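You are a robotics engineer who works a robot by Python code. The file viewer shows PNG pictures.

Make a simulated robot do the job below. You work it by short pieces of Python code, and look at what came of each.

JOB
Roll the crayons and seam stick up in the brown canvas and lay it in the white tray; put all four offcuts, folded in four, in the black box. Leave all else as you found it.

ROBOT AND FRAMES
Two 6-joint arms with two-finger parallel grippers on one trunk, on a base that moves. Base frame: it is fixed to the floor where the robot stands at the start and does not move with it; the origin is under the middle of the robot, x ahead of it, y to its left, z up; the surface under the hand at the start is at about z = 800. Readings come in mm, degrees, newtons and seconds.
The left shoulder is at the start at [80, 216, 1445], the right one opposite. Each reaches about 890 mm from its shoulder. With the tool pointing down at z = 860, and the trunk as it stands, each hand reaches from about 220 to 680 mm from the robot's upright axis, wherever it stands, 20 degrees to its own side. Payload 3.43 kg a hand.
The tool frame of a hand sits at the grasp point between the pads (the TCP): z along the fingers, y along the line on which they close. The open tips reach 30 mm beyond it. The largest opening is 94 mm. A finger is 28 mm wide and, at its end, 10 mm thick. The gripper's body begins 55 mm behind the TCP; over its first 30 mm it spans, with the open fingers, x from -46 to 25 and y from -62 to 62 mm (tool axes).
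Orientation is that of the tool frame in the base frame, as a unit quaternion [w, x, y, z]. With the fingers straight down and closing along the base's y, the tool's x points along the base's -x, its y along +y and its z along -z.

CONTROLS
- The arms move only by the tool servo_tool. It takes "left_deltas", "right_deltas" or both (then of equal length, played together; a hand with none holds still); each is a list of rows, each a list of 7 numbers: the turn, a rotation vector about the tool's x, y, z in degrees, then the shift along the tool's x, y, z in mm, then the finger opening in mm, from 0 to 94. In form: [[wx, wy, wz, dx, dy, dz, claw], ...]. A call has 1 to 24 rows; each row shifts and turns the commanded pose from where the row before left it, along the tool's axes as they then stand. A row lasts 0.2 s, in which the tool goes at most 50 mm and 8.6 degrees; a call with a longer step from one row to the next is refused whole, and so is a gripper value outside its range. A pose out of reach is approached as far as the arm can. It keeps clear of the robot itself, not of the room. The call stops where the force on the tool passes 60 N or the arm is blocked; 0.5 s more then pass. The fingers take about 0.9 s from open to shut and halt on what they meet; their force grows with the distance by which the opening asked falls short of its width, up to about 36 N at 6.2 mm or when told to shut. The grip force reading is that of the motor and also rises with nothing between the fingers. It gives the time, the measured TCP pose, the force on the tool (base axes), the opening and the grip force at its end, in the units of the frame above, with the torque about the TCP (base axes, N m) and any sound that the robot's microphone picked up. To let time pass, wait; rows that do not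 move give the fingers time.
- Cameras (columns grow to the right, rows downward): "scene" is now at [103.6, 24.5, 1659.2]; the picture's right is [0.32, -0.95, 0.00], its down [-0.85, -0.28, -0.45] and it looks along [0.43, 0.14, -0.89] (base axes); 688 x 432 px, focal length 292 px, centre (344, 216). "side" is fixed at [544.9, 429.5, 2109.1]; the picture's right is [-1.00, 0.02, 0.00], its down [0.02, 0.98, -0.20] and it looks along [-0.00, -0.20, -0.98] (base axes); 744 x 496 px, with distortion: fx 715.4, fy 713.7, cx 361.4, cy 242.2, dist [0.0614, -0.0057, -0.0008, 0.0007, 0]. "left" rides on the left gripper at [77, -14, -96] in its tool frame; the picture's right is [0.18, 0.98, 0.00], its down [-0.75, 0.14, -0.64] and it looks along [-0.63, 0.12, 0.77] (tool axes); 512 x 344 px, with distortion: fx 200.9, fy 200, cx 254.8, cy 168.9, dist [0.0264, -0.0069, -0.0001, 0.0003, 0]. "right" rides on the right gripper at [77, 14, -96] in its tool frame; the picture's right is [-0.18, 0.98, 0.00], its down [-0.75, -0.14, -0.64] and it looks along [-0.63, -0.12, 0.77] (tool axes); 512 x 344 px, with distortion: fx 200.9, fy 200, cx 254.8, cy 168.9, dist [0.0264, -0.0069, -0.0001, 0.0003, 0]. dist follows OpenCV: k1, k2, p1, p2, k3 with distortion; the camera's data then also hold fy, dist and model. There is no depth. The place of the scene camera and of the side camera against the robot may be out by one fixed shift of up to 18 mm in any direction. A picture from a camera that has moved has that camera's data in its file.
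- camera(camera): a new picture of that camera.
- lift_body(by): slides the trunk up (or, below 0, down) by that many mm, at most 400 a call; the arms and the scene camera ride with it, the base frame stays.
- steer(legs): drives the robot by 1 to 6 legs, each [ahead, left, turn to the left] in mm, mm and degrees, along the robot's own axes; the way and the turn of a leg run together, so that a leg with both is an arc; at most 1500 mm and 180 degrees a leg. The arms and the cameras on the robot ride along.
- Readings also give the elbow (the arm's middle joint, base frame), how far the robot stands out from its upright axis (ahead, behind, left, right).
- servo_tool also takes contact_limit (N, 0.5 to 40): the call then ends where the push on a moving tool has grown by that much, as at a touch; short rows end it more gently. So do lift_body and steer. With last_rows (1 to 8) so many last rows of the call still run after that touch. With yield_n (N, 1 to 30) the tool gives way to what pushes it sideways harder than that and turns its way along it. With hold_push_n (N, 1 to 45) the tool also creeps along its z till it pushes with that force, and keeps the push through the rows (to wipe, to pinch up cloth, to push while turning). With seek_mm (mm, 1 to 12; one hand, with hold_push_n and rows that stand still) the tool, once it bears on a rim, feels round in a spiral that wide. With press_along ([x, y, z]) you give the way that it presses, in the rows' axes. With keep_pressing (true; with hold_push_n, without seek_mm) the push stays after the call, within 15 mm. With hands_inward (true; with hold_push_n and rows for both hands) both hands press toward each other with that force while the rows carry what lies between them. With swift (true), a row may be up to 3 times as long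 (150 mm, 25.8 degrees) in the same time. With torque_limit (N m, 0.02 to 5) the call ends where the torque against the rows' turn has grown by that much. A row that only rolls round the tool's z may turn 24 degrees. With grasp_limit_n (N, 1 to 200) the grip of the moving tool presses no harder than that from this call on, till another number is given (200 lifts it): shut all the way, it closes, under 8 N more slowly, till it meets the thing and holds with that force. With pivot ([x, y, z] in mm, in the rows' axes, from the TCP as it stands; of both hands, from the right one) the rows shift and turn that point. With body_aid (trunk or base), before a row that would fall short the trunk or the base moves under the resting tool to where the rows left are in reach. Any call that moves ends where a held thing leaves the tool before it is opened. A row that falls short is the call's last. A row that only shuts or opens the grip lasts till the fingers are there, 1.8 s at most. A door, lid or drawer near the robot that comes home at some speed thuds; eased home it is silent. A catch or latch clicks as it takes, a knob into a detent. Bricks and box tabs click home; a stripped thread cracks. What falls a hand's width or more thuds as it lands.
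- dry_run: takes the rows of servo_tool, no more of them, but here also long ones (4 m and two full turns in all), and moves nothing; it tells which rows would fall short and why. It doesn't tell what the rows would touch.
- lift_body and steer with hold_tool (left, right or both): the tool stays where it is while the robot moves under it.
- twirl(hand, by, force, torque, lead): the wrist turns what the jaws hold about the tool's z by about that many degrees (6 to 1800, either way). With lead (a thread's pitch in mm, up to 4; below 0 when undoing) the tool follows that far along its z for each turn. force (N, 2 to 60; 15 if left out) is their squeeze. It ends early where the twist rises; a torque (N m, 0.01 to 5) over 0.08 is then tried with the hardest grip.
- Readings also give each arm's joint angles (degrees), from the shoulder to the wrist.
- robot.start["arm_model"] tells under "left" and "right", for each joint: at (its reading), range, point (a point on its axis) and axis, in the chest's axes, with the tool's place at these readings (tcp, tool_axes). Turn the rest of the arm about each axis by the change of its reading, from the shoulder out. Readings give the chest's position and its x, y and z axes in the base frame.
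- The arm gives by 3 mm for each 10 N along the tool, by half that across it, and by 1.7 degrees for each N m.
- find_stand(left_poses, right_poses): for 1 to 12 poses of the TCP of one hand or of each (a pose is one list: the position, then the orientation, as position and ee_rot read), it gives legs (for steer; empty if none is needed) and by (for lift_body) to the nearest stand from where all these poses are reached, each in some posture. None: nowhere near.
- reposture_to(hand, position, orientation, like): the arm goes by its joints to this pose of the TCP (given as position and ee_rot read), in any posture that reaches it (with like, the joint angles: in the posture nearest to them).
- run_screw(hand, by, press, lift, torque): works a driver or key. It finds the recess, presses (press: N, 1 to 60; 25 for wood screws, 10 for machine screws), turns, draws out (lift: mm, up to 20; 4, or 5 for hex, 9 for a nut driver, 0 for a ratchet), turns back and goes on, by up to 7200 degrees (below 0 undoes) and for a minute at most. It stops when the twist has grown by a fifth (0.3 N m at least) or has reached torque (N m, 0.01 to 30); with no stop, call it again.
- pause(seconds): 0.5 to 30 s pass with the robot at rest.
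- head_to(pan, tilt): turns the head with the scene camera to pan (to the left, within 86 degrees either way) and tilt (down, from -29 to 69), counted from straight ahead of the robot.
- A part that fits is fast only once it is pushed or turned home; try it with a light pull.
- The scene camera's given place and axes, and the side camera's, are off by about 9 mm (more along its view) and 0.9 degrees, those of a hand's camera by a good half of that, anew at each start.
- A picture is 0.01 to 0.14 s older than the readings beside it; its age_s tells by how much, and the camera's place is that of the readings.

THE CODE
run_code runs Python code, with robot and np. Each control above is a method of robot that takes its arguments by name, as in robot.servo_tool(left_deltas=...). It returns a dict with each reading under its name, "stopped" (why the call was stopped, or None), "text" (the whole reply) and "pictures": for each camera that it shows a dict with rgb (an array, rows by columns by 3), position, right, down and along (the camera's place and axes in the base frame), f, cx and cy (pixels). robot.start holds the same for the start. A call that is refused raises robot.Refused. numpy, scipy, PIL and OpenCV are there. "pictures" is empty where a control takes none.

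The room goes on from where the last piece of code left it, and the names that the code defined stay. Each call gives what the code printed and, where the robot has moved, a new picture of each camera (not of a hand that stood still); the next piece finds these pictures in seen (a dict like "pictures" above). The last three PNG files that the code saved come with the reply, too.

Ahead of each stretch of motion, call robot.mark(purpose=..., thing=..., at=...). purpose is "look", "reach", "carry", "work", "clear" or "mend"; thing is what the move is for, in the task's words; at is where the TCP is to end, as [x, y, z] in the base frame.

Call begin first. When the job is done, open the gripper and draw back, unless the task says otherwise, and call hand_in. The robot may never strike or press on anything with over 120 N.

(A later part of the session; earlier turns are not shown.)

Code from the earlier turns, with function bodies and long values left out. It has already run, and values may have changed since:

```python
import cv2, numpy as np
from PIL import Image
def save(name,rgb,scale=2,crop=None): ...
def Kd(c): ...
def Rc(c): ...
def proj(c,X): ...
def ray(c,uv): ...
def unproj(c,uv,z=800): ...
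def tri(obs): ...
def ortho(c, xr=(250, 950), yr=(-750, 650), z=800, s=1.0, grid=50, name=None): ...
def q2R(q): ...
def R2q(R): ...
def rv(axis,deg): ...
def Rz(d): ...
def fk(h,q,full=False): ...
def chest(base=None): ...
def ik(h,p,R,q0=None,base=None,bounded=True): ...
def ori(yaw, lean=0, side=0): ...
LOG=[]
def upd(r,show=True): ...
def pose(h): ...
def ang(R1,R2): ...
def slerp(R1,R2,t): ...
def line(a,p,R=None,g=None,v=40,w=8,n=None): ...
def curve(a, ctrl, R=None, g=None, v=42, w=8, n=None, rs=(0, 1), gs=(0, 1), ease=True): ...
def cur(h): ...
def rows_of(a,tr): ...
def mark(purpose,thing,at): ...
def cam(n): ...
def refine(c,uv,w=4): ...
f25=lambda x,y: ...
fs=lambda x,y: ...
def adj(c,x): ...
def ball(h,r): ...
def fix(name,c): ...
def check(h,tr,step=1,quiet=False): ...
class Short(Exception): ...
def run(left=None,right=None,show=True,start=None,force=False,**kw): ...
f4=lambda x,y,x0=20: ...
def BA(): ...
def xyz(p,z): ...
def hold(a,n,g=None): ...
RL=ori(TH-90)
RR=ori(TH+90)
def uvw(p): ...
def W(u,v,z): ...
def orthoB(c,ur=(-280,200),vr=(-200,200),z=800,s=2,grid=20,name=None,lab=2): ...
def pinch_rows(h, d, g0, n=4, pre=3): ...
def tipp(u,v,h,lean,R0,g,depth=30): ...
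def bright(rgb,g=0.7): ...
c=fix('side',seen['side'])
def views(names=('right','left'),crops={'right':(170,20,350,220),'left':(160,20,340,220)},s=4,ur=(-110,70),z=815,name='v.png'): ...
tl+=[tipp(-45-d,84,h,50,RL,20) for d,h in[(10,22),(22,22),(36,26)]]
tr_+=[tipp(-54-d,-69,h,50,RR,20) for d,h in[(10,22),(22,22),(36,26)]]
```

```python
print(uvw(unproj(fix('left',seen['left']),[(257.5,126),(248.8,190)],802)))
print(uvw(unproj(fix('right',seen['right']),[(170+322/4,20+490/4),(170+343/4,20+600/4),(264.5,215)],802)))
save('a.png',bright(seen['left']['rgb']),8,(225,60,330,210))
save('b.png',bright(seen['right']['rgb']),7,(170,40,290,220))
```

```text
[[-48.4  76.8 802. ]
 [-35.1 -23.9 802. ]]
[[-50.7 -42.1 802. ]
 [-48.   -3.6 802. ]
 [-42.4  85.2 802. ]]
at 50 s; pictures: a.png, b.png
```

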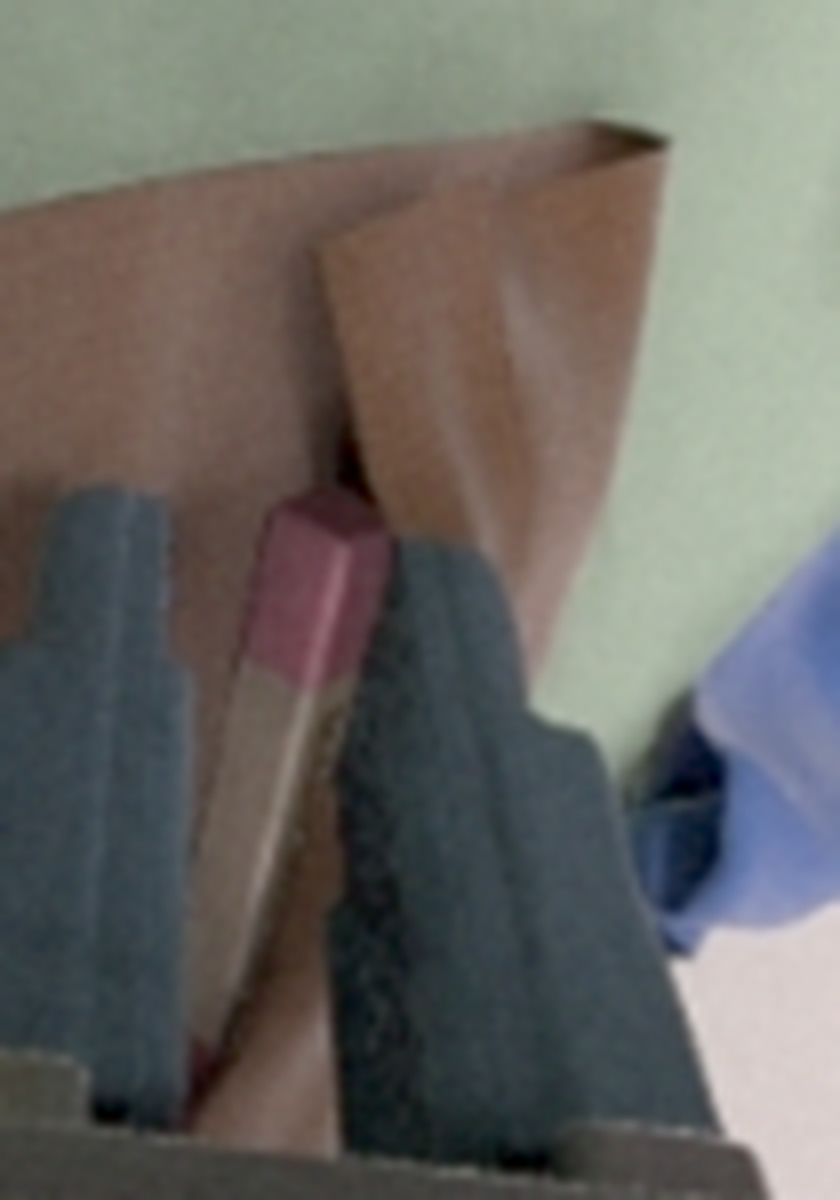

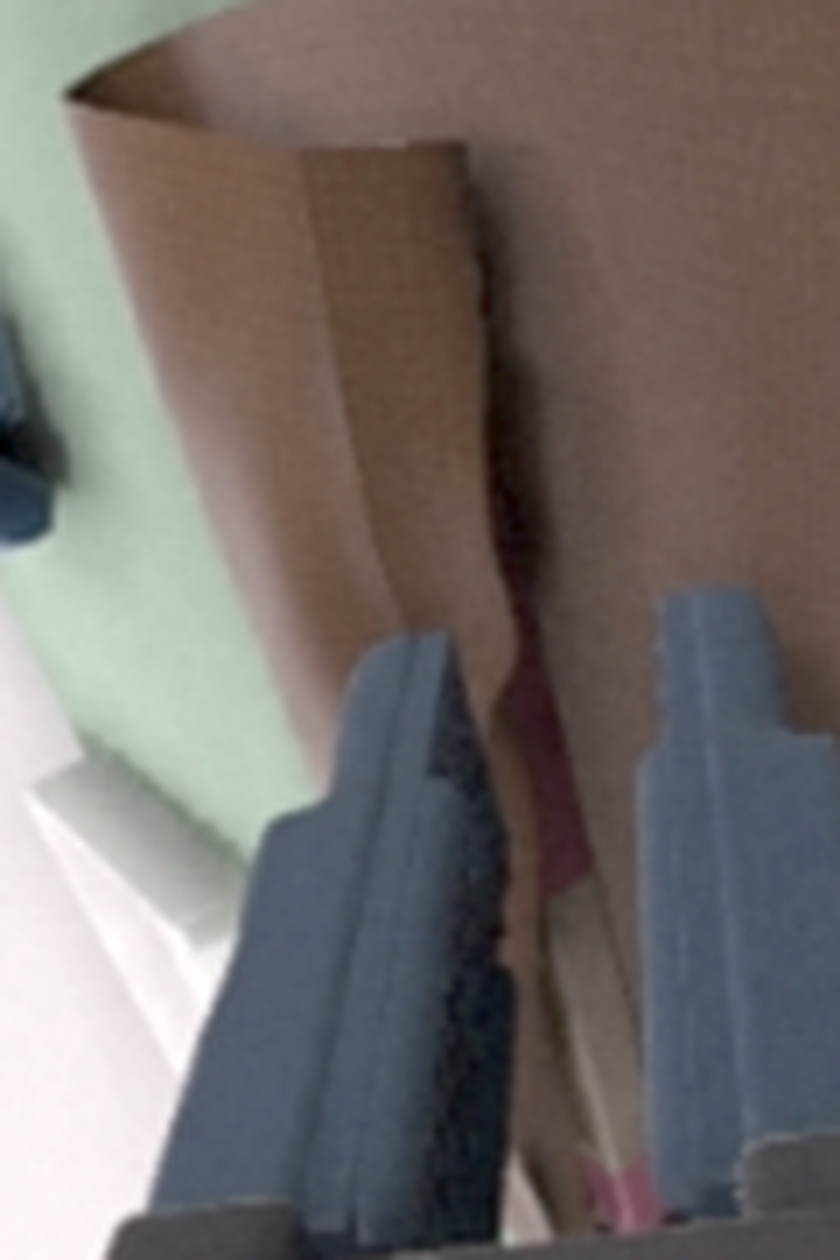

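```python
VL,VR=55,-51
def tip(h):
    p,R=pose(h); return uvw(p+30*R[:,2])[0]-[0,0,800]
def appr(h,R0,v):
    a=cur(h);e=tipp(-17,v,38,0,R0,80)
    t=curve(a,[a[0]+[-5,0,45],e[0]+[-15,0,22],e[0]],e[1],80,gs=(.1,.8))
    return t+line(t[-1],tipp(-17,v,3.5,0,R0,80)[0],g=78,n=4)
tl=appr('left',RL,VL);tr_=appr('right',RR,VR)
mark('reach','brown canvas with the sticks',tl[-1][0])
run(tl,tr_,show=False)
run(hold(cur('left'),1,0),hold(cur('right'),1,0),grasp_limit_n=15)
views()
```

```text
t=55.5 stop=None
  left p=[587.9 180.3 833.9] F=[10.6  3.3  0.3] open=52.2 gf=12.9
  right p=[604.2  77.2 834.4] F=[10.   1.6  2.1] open=53.6 gf=12.9
   > left joints allow a turn about the tool's z of: [100.0, -150.0]
   > right joints allow a turn about the tool's z of: [150.0, -100.0]
  err left [6.2 0.5 0.6] 0.7 deg
  err right [6.3 1.9 0.6] 0.9 deg
at 56 s; pictures: scene, right, left, side, v.png, o.png
```

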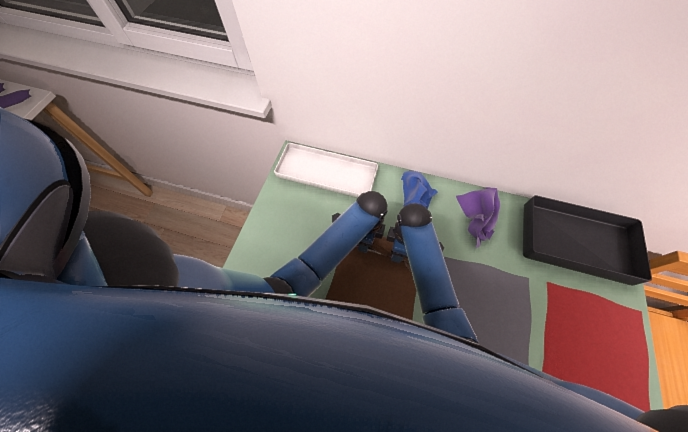

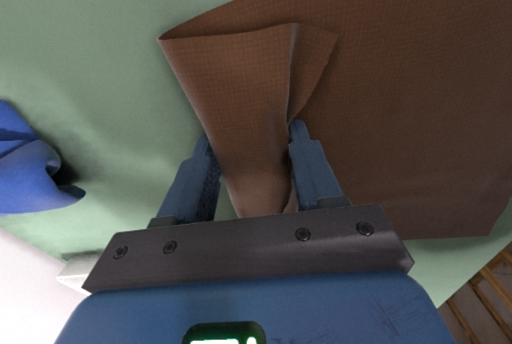

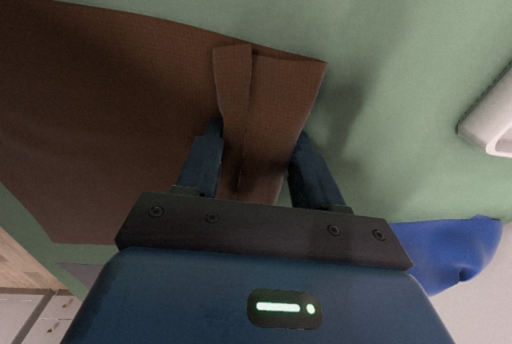

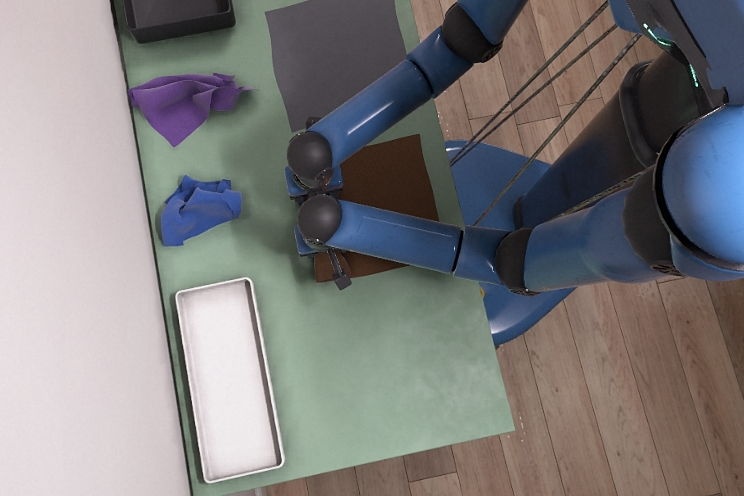

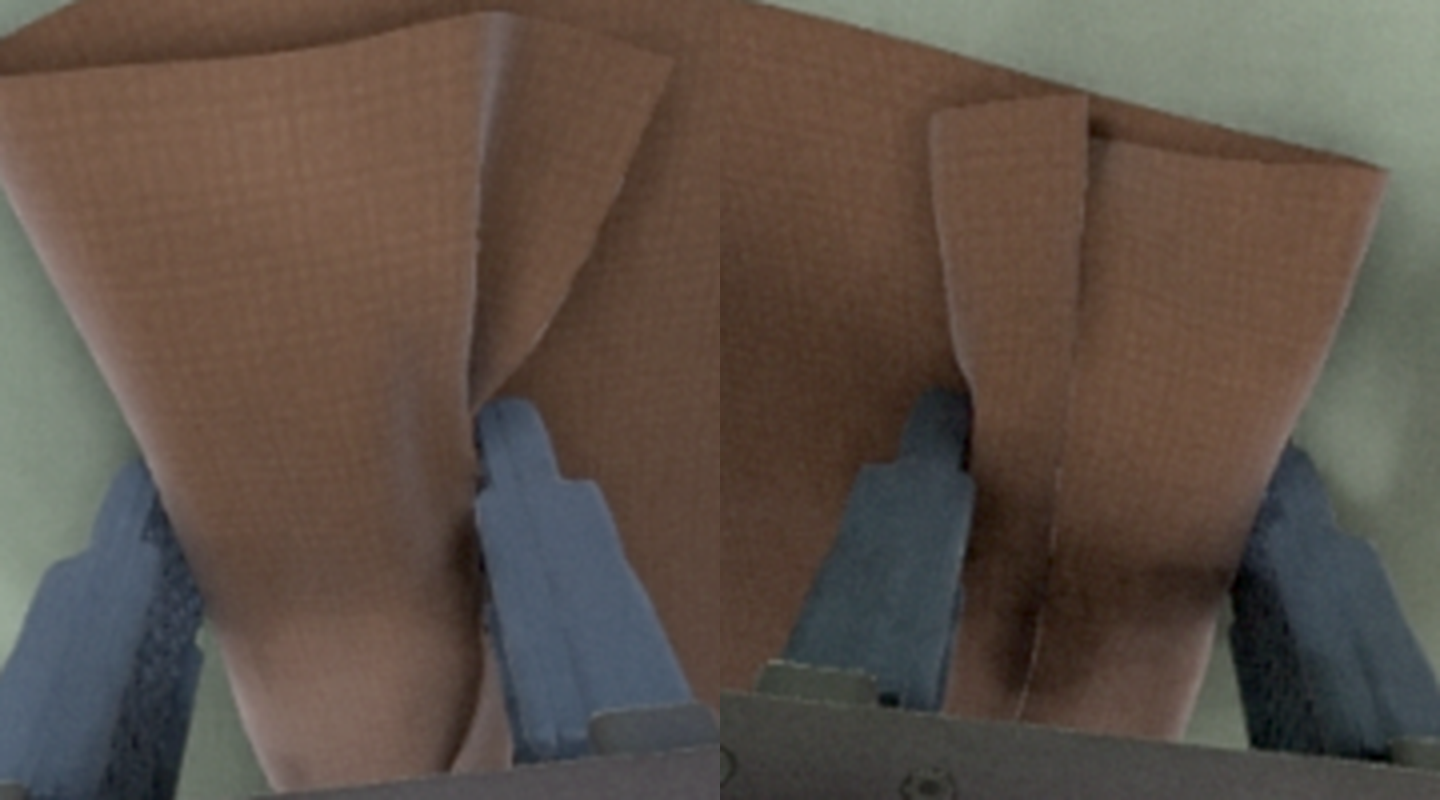

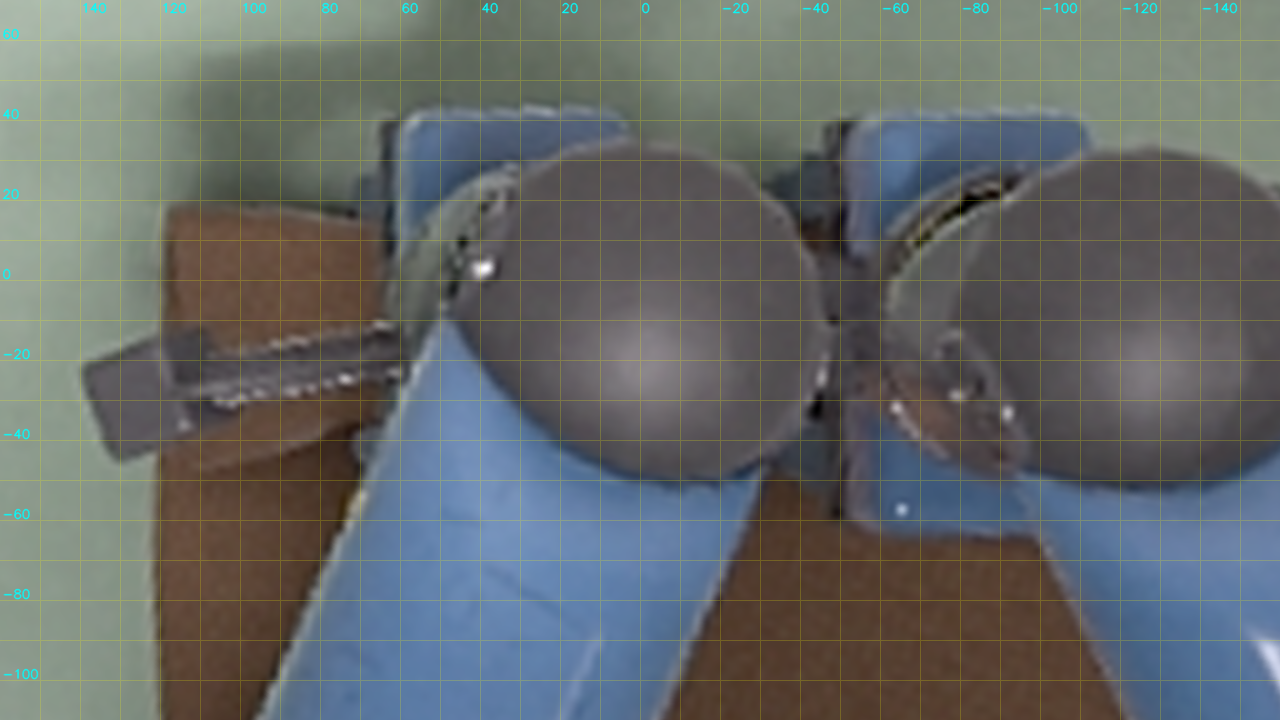

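```python
print(LOG[-2]['text']);print(LOG[-1]['text'])
r=upd(robot.pause(seconds=0.5));print(r['text'])
print(tip('left'),tip('right'))
```

```text
clock: 52.9
left_position: [581.7, 179.8, 833.3]
left_ee_rot: [-0.001, 0.647, 0.762, -0.001]
left_contact_force: [-1.0, -0.8, 1.0]
left_torque: [0.02, -0.1, 0.09]
left_opening: 77.1
left_grip_force: 0.0
left_joint angles: [-24.0, 4.9, 0.0, 83.0, 0.0, -88.2, -65.7]
left_elbow: [277.0, 262.0, 1087.0]
right_position: [597.9, 75.3, 833.8]
right_ee_rot: [0.0, 0.761, -0.649, 0.0]
right_contact_force: [1.3, 1.1, -0.5]
right_torque: [-0.14, 0.0, 0.03]
right_opening: 79.6
right_grip_force: 0.1
right_joint angles: [-25.8, 5.7, 0.0, 82.2, 0.0, -88.0, -64.3]
right_elbow: [339.0, -105.0, 1088.0]
left joints allow a turn about the tool's z of: [100.0, -150.0]
right joints allow a turn about the tool's z of: [150.0, -100.0]
trunk travel left (down, up): [-776.0, 64.0]
robot x, y, heading: [165.7, 50.9, 8.9]
stands out: [480.0, 340.0, 360.0, 360.0]
chest position: [166.1, 53.8, 1444.3]
chest axes: [[0.9877, 0.1565, 0.0002], [-0.1565, 0.9877, 0.0], [-0.0002, 0.0, 1.0]]
head pan, tilt: [18.4, 62.9]
clock: 55.5
left_position: [587.9, 180.3, 833.9]
left_ee_rot: [0.002, 0.647, 0.762, 0.004]
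left_contact_force: [10.6, 3.3, 0.3]
left_mean force: [1.97, 0.61, 0.93]
left_torque: [-0.07, -0.19, -0.01]
left_opening: 52.2
left_grip_force: 12.9
left_joint angles: [-24.0, 5.1, 0.0, 83.2, -0.3, -87.7, -65.6]
left_elbow: [278.0, 261.0, 1087.0]
right_position: [604.2, 77.2, 834.4]
right_ee_rot: [-0.007, 0.761, -0.649, 0.004]
right_contact_force: [10.0, 1.6, 2.1]
right_mean force: [3.5, 1.55, 1.06]
right_torque: [-0.09, -0.4, 0.02]
right_opening: 53.6
right_grip_force: 12.9
right_joint angles: [-25.8, 5.8, 0.0, 82.4, -0.3, -87.2, -64.3]
right_elbow: [339.0, -105.0, 1088.0]
left joints allow a turn about the tool's z of: [100.0, -150.0]
right joints allow a turn about the tool's z of: [150.0, -100.0]
trunk travel left (down, up): [-776.0, 64.0]
robot x, y, heading: [165.8, 50.9, 8.9]
stands out: [480.0, 340.0, 360.0, 360.0]
chest position: [169.6, 54.4, 1444.3]
chest axes: [[0.9877, 0.1565, -0.0024], [-0.1565, 0.9877, -0.0001], [0.0024, 0.0004, 1.0]]
head pan, tilt: [18.4, 62.9]
t=60.0 stop=None
  left p=[588.1 180.3 833.9] F=[10.4  3.1  0.3] open=52.2 gf=13.4
  right p=[604.3  77.4 834.5] F=[9.1 1.6 2.1] open=53.6 gf=13.8
clock: 60.0
left_position: [588.1, 180.3, 833.9]
left_ee_rot: [0.003, 0.647, 0.762, 0.003]
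left_contact_force: [10.4, 3.1, 0.3]
left_mean force: [10.45, 3.09, 0.29]
left_torque: [-0.12, -0.19, -0.01]
left_opening: 52.2
left_grip_force: 13.4
left_joint angles: [-24.0, 5.1, 0.0, 83.2, -0.3, -87.7, -65.7]
left_elbow: [278.0, 261.0, 1087.0]
right_position: [604.3, 77.4, 834.5]
right_ee_rot: [-0.006, 0.761, -0.649, 0.004]
right_contact_force: [9.1, 1.6, 2.1]
right_mean force: [9.09, 1.39, 1.85]
right_torque: [-0.03, -0.5, -0.03]
right_opening: 53.6
right_grip_force: 13.8
right_joint angles: [-25.8, 5.8, 0.0, 82.5, -0.3, -87.3, -64.3]
right_elbow: [339.0, -105.0, 1088.0]
trunk travel left (down, up): [-776.0, 64.0]
robot x, y, heading: [165.7, 50.9, 8.9]
stands out: [480.0, 340.0, 360.0, 360.0]
chest position: [170.0, 54.5, 1444.3]
chest axes: [[0.9877, 0.1565, -0.0028], [-0.1566, 0.9877, -0.0001], [0.0028, 0.0005, 1.0]]
head pan, tilt: [18.4, 62.9]
[-10.1  54.5   3.9] [-10.1 -49.6   4.5]
at 60 s; pictures: scene, side
```

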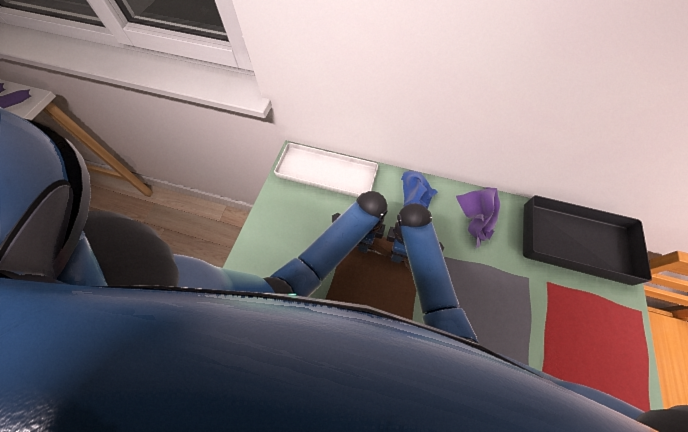

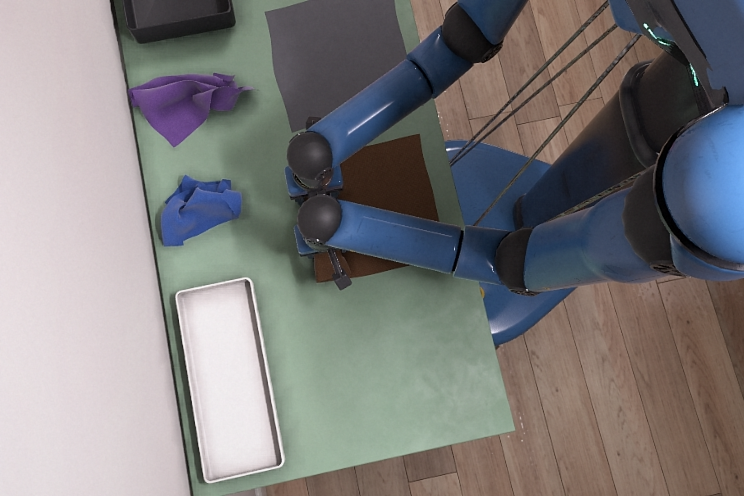

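```python
def rp(lean,R0,v,g,u=-12,yo=37,h0=4):
    h=h0+yo*abs(np.sin(np.radians(lean)))
    return tipp(u,v,h,lean,R0,g)
cmd={h:(np.array(LOG[-3][h+'_position']),q2R(LOG[-3][h+'_ee_rot']),0) for h in('left','right')}
tl=[rp(l,RL,VL,0,u=u,h0=h0) for l,u,h0 in[(1,-14,5),(4,-12,6),(9,-11,6),(15,-11,6),(20,-11,5)]]
tr_=[rp(l,RR,VR,0,u=u,h0=h0) for l,u,h0 in[(1,-14,5),(4,-12,6),(9,-11,6),(15,-11,6),(20,-11,5)]]
mark('work','brown canvas, roll',tl[-1][0])
run(tl,tr_,start=cmd)
views()
```

```text
t=62.2 stop=None
  left p=[577.7 178.7 846.1] F=[-0.2  1.7 -0.3] open=52.1 gf=12.8
  right p=[593.6  74.1 846.1] F=[0.  0.1 0.7] open=52.2 gf=12.5
   > left joints allow a turn about the tool's z of: [110.0, -150.0]
   > right joints allow a turn about the tool's z of: [150.0, -110.0]
  err left [ 0.4 -0.4  0.3] 0.2 deg
  err right [-0.3 -0.3  0.3] 0.2 deg
at 63 s; pictures: scene, right, left, side, v.png, o.png
```

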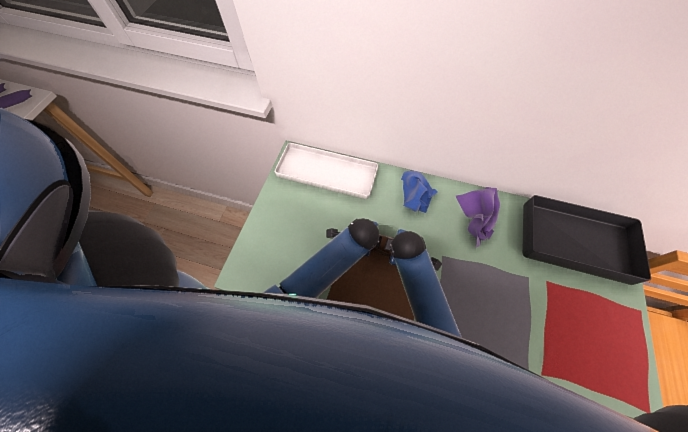

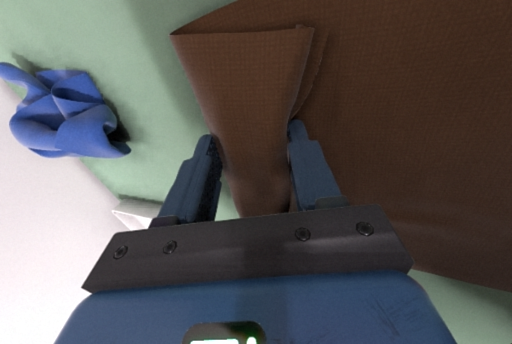

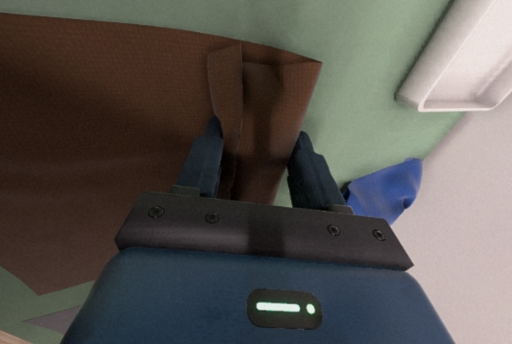

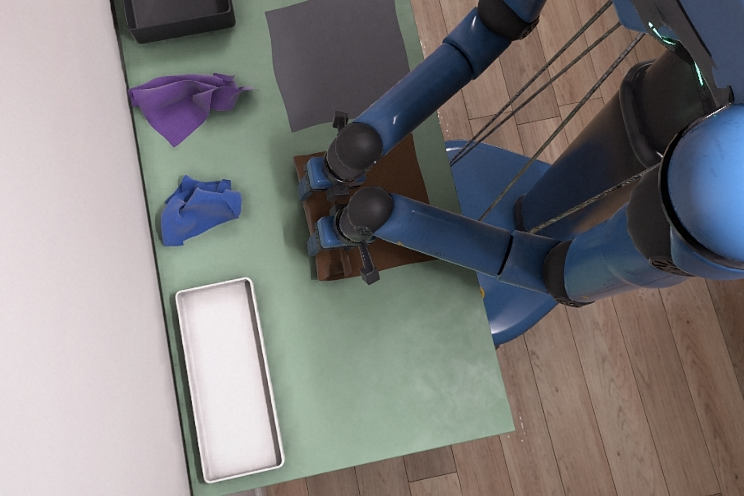

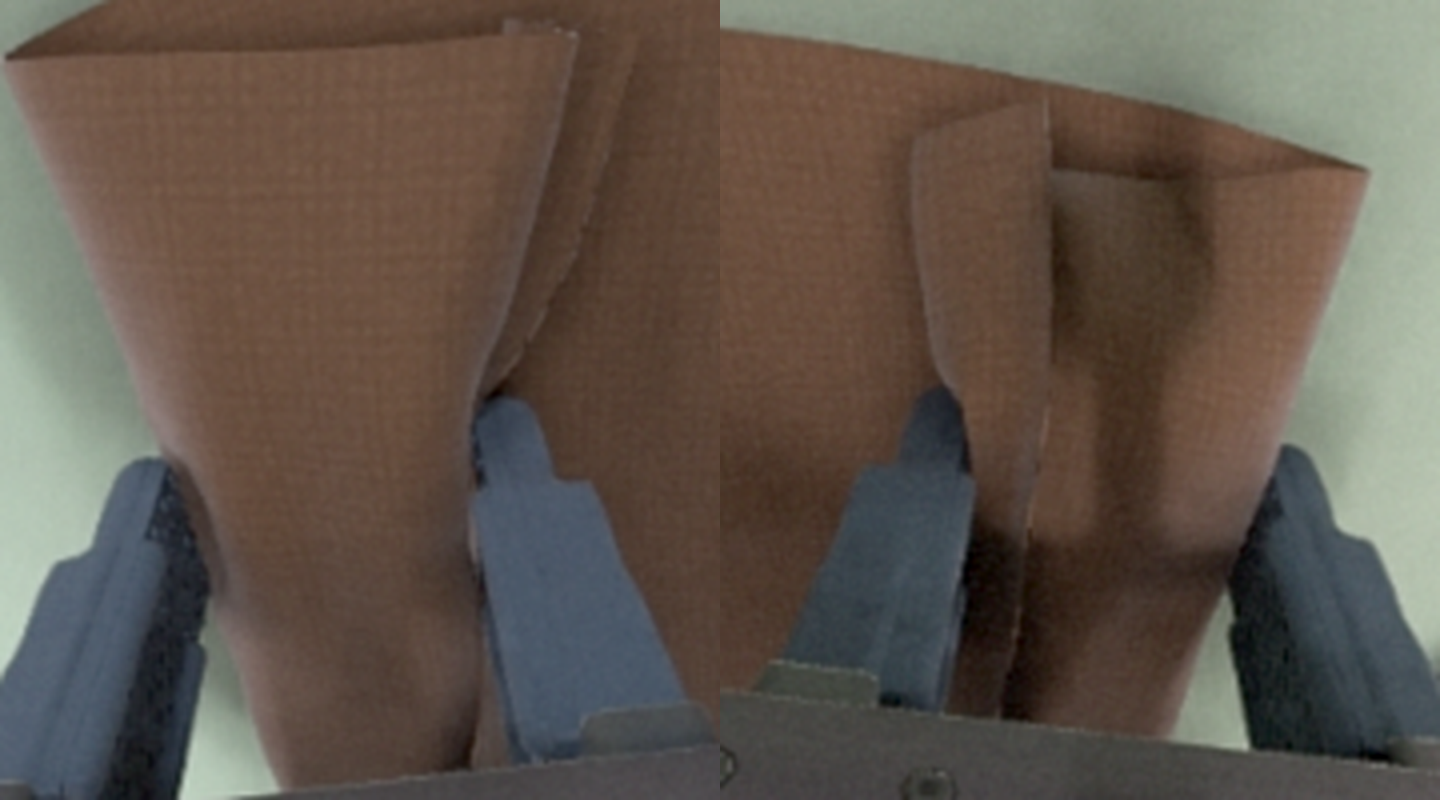

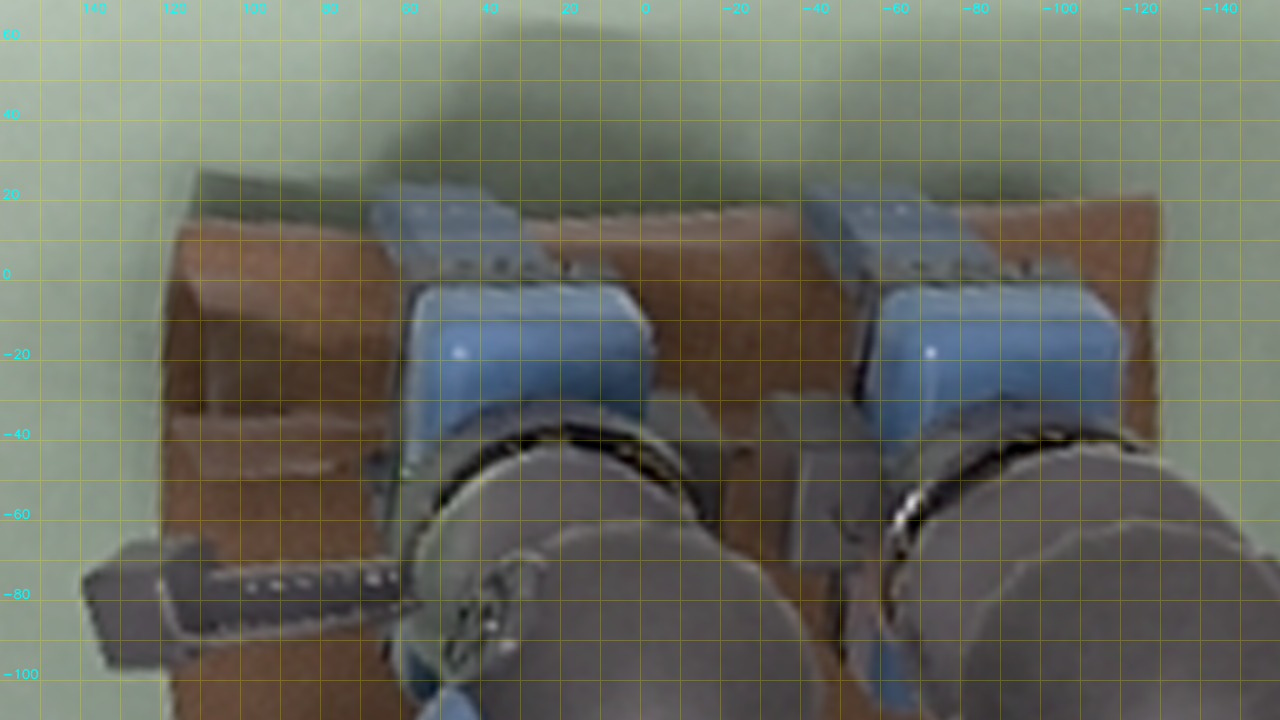

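```python
seq=[(20+45*t,-11+21*t) for t in np.arange(1,8)/7]
tl=[rp(l,RL,VL,0,u=u,h0=5) for l,u in seq];tr_=[rp(l,RR,VR,0,u=u,h0=5) for l,u in seq]
check('left',tl);check('right',tr_)
mark('work','brown canvas, roll',tl[-1][0])
run(tl,tr_)
views(crops={'right':(150,10,370,220),'left':(140,10,360,220)},s=3.5)
```

```text
check left n 7 err 0.0 jump 15 end [-43.6 -14.9  84.2 -75.4 -40.3   3.1] J6min -66 J4min 84
check right n 7 err 0.0 jump 14 end [-46.  -13.6  83.1 -75.  -42.4   3.6] J6min -66 J4min 83
t=65.9 stop=None
  left p=[581.2 179.8 850.8] F=[0.6 0.6 1.3] open=51.7 gf=13.9
  right p=[598.1  75.5 850.4] F=[-1.6  1.4 -1.4] open=51.1 gf=12.0
   > left joints allow a turn about the tool's z of: [160.0, -150.0]
   > right joints allow a turn about the tool's z of: [150.0, -170.0]
  err left [-0.1  0.1 -0.4] 0.3 deg
  err right [ 0.2  0.5 -0.8] 0.3 deg
at 67 s; pictures: scene, right, left, side, v.png, o.png
```

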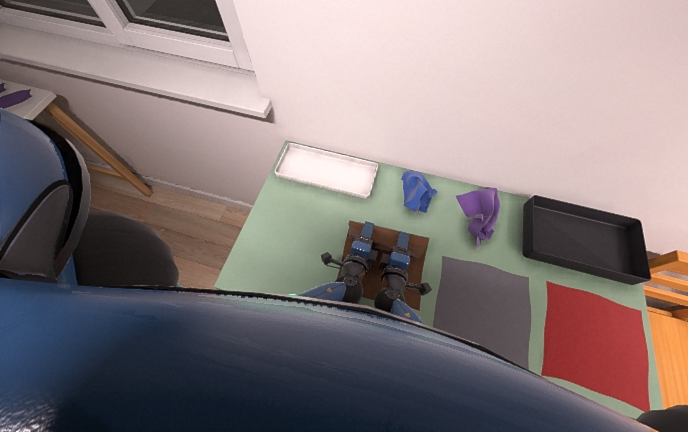

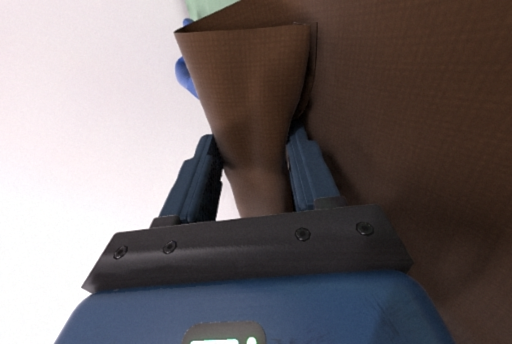

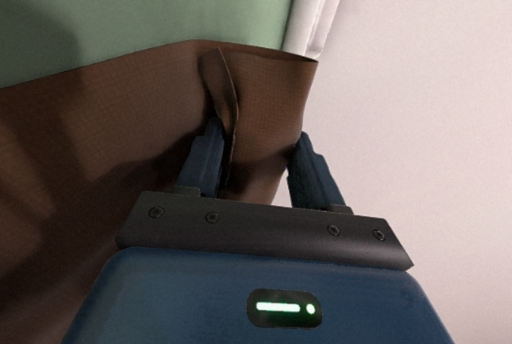

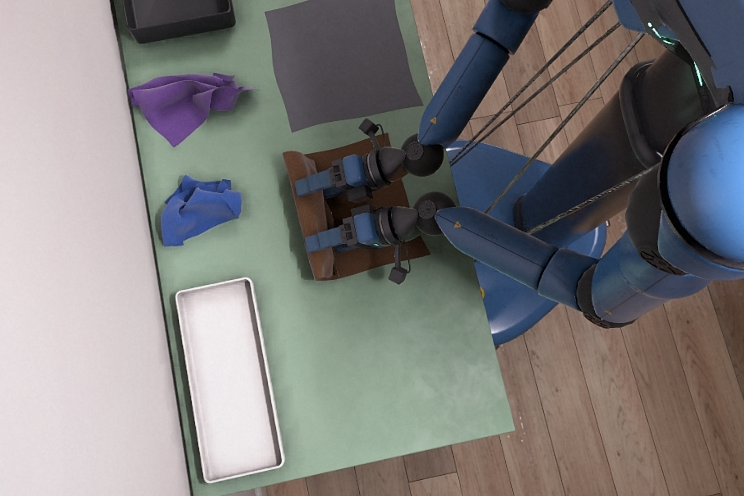

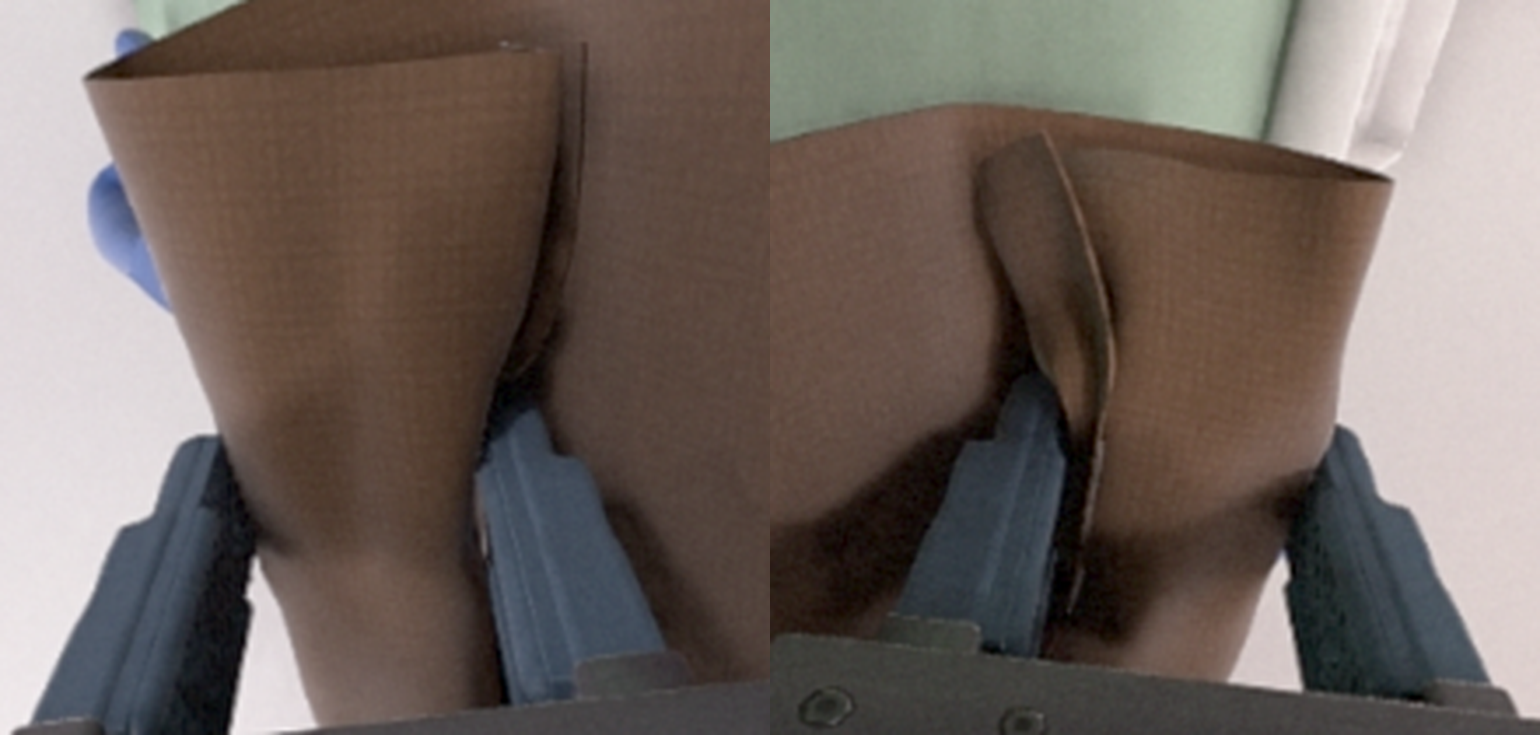

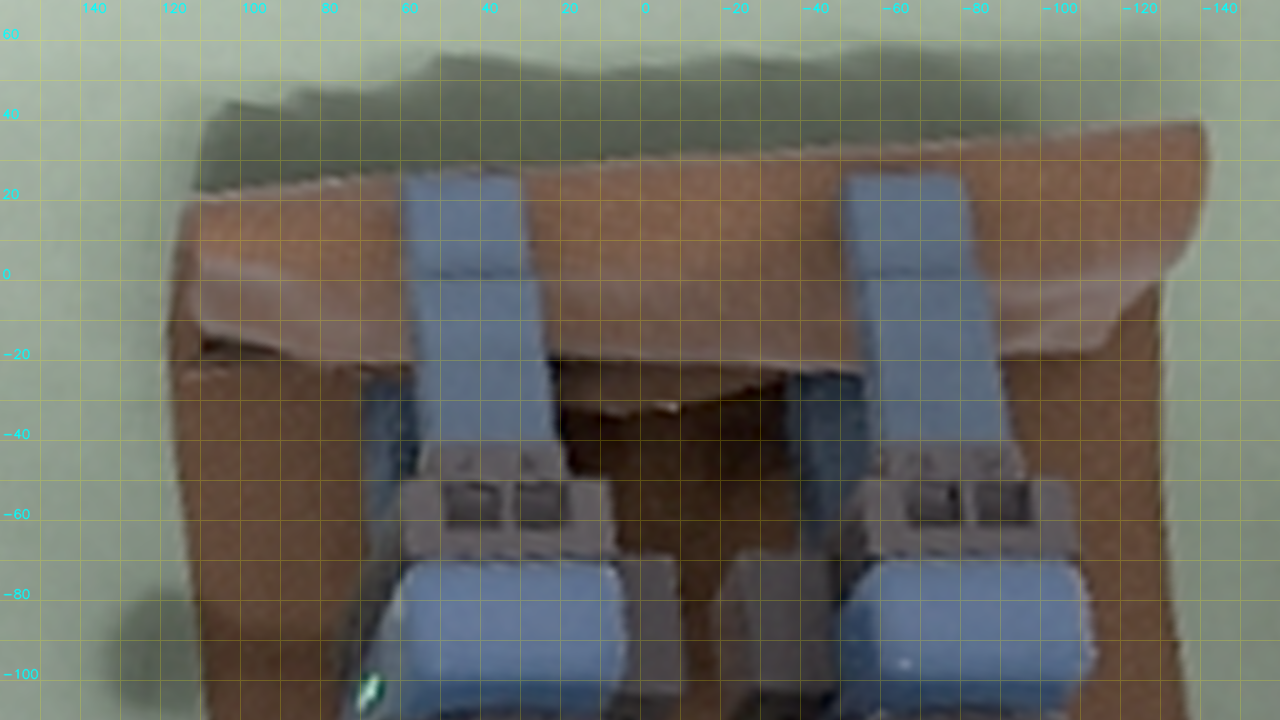

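```python
def around(C,v,lean,d,R0,g,yoff=0):
    # tip plane d before the point C=(u,h), along the tool axis
    s,c=np.sin(np.radians(lean)),np.cos(np.radians(lean))
    return tipp(C[0]-d*s+yoff*c,v,C[1]+d*c+yoff*s,lean,R0,g)
def regrip(h,v,C,C2,d0,d1,g_rel,g_new,l0=65,l1=-25,dc=42,up=3):
    R0=RL if h=='left' else RR
    t=[around(C,v,l0,d0,R0,g_rel,up*k) for k in(0,.3,1,1)]
    t+=[around(C,v,l0,d0+(dc-d0)*k,R0,g_rel,up) for k in(.25,.6)]
    n=int(np.ceil((l0-l1)/8.2))
    for i in range(1,n+1):
        k=i/n;Ck=np.array(C)*(1-k)+np.array(C2)*k
        t.append(around(Ck,v,l0+(l1-l0)*k,dc+8*np.sin(np.pi*k)-(4 if i in(1,n) else 0),R0,g_rel+(g_new-g_rel)*min(1,2*k),up*(1-k)))
    t+=[around(C2,v,l1,dc+(d1-dc)*k,R0,g_new) for k in(.35,.65,.88,1)]
    return t
C=(10-8*.906,38.5+8*.4226)
t=regrip('right',VR,C,C,-8,-22,62,58)
check('right',t)
mark('work','brown canvas, new grip for the next quarter turn',t[-1][0])
run(right=t)
views(crops={'right':(150,10,370,220),'left':(140,10,360,220)},s=3.5)
```

```text
check right n 21 err 0.0 jump 17 end [ -20.2   24.6   54.8    8.6 -102.8  -69.6] J6min -111 J4min 55
t=72.1 stop=None
  left p=[580.9 179.9 850.7] F=[0.3 0.2 0.6] open=52.1 gf=15.0
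  right p=[620.8  78.3 849.9] F=[1.1 0.9 0.5] open=59.1 gf=0.3
   > right joints allow a turn about the tool's z of: [240.0, -100.0]
  err right [-0.1 -0.4  0.8] 0.6 deg
at 73 s; pictures: scene, right, side, v.png, o.png
```

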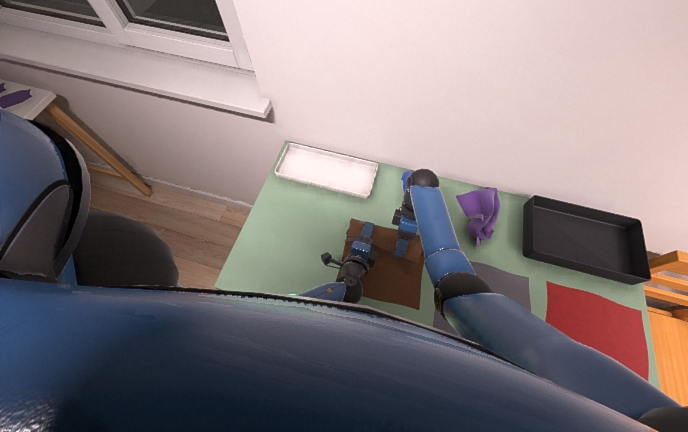

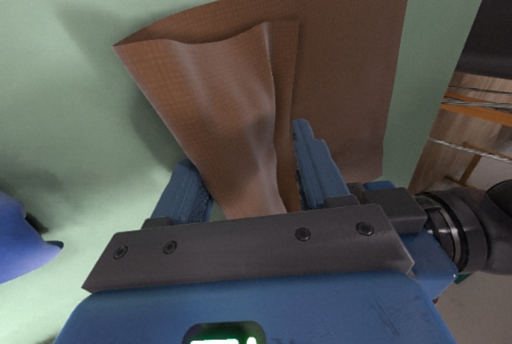

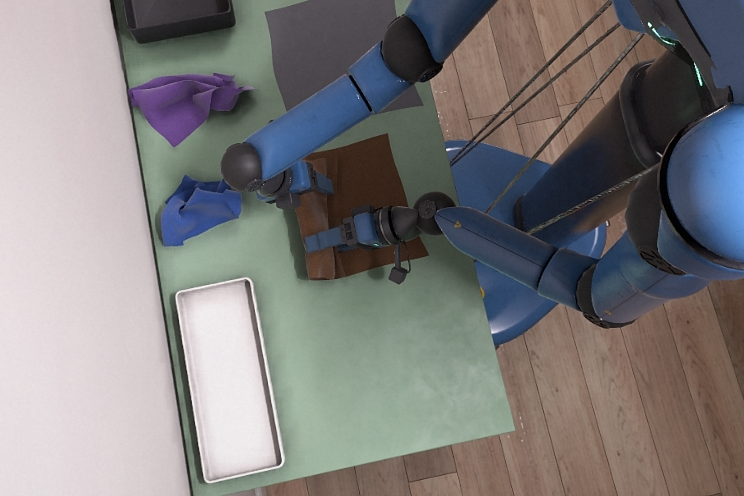

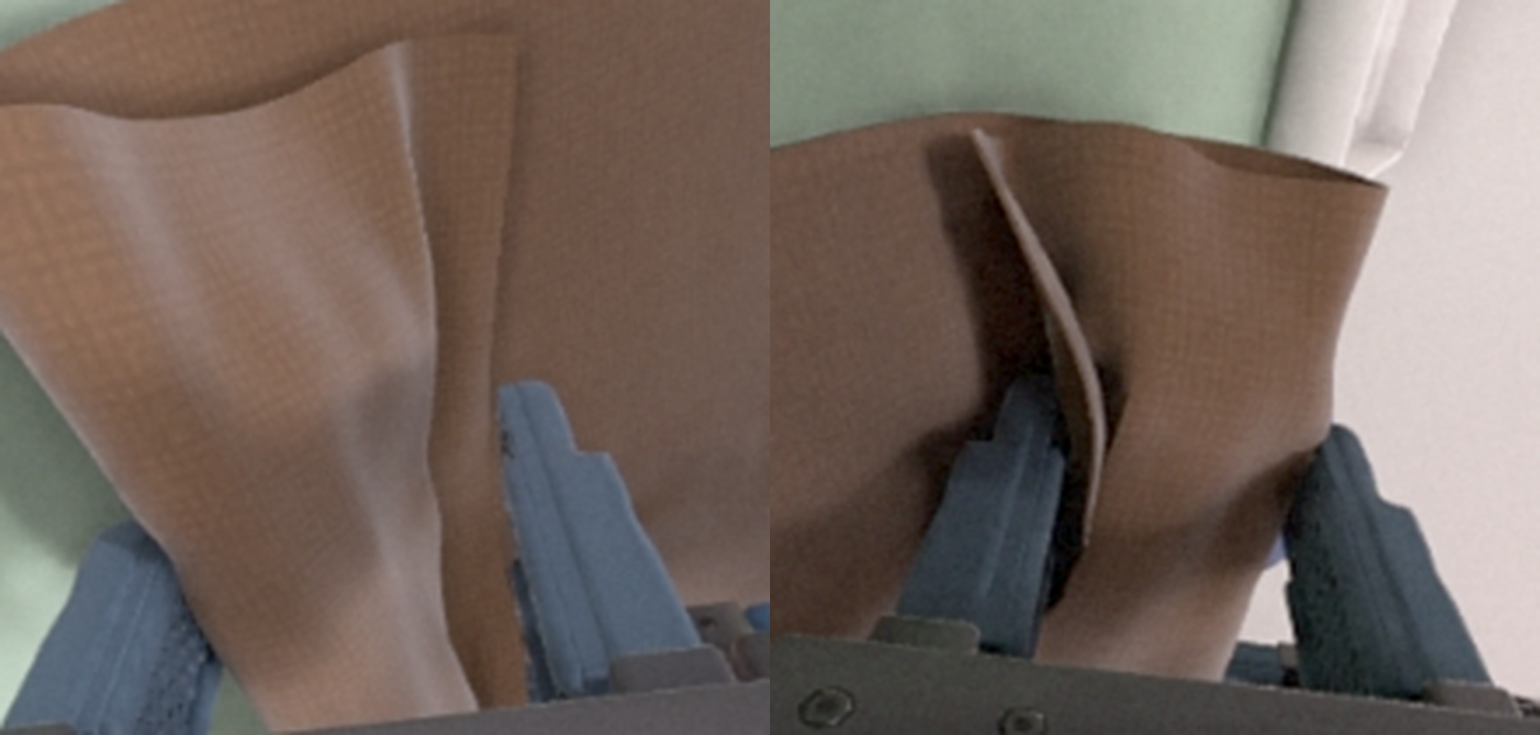

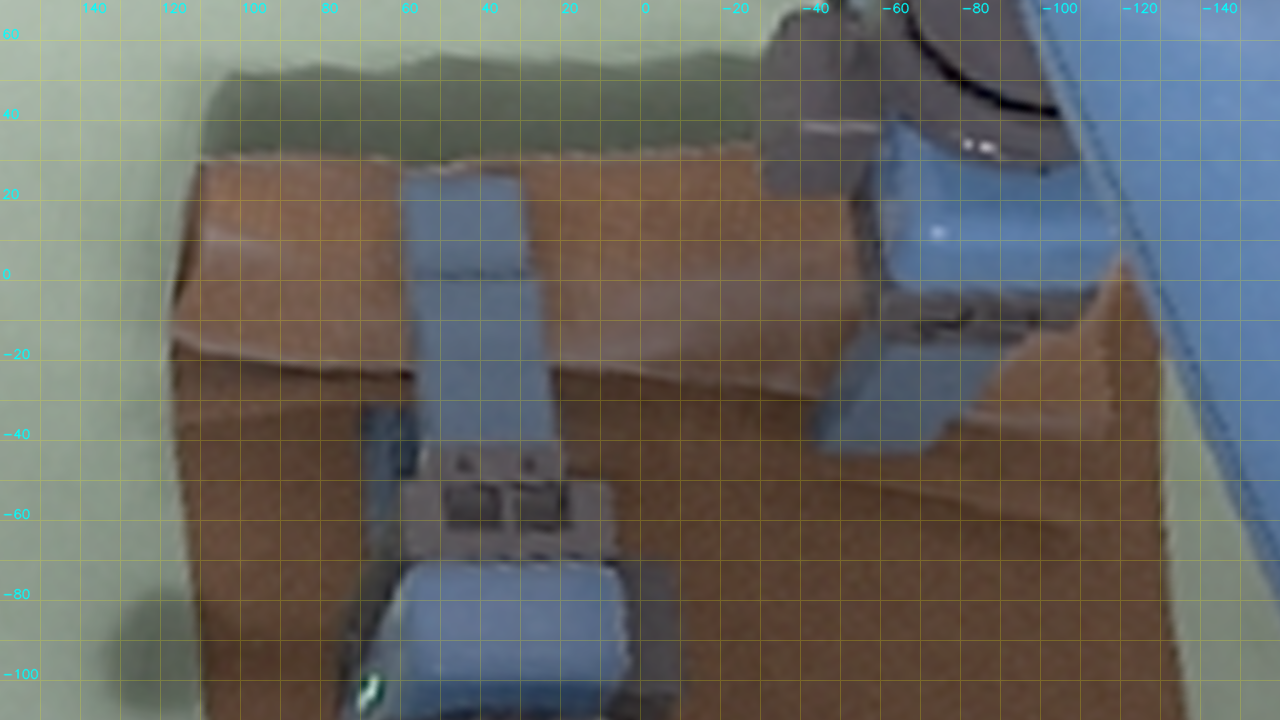

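```python
cr=fix('right',cam('right'));cs=fix('side',cam('side'));ch=fix('scene',cam('scene'));cl=fix('left',cam('left'))
save('a.png',bright(cr['rgb']),5,(100,0,340,225))
save('b.png',bright(cs['rgb']),8,(275,135,385,290))
save('c.png',bright(ch['rgb']),10,(335,205,435,320))
for z in(805,815,825,835): print(z,uvw(unproj(cr,[(264.3,22),(274,112),(275,150),(297,20),(290,118)],z)).round().tolist())
```

```text
805 [[-37.0, -120.0, 805.0], [-35.0, -60.0, 805.0], [-31.0, -24.0, 805.0], [-61.0, -116.0, 805.0], [-50.0, -50.0, 805.0]]
815 [[-32.0, -121.0, 815.0], [-31.0, -65.0, 815.0], [-27.0, -32.0, 815.0], [-55.0, -117.0, 815.0], [-44.0, -55.0, 815.0]]
825 [[-28.0, -122.0, 825.0], [-26.0, -70.0, 825.0], [-22.0, -39.0, 825.0], [-48.0, -118.0, 825.0], [-38.0, -61.0, 825.0]]
835 [[-23.0, -122.0, 835.0], [-21.0, -75.0, 835.0], [-18.0, -47.0, 835.0], [-42.0, -119.0, 835.0], [-33.0, -67.0, 835.0]]
at 77 s; pictures: a.png, b.png, c.png
```

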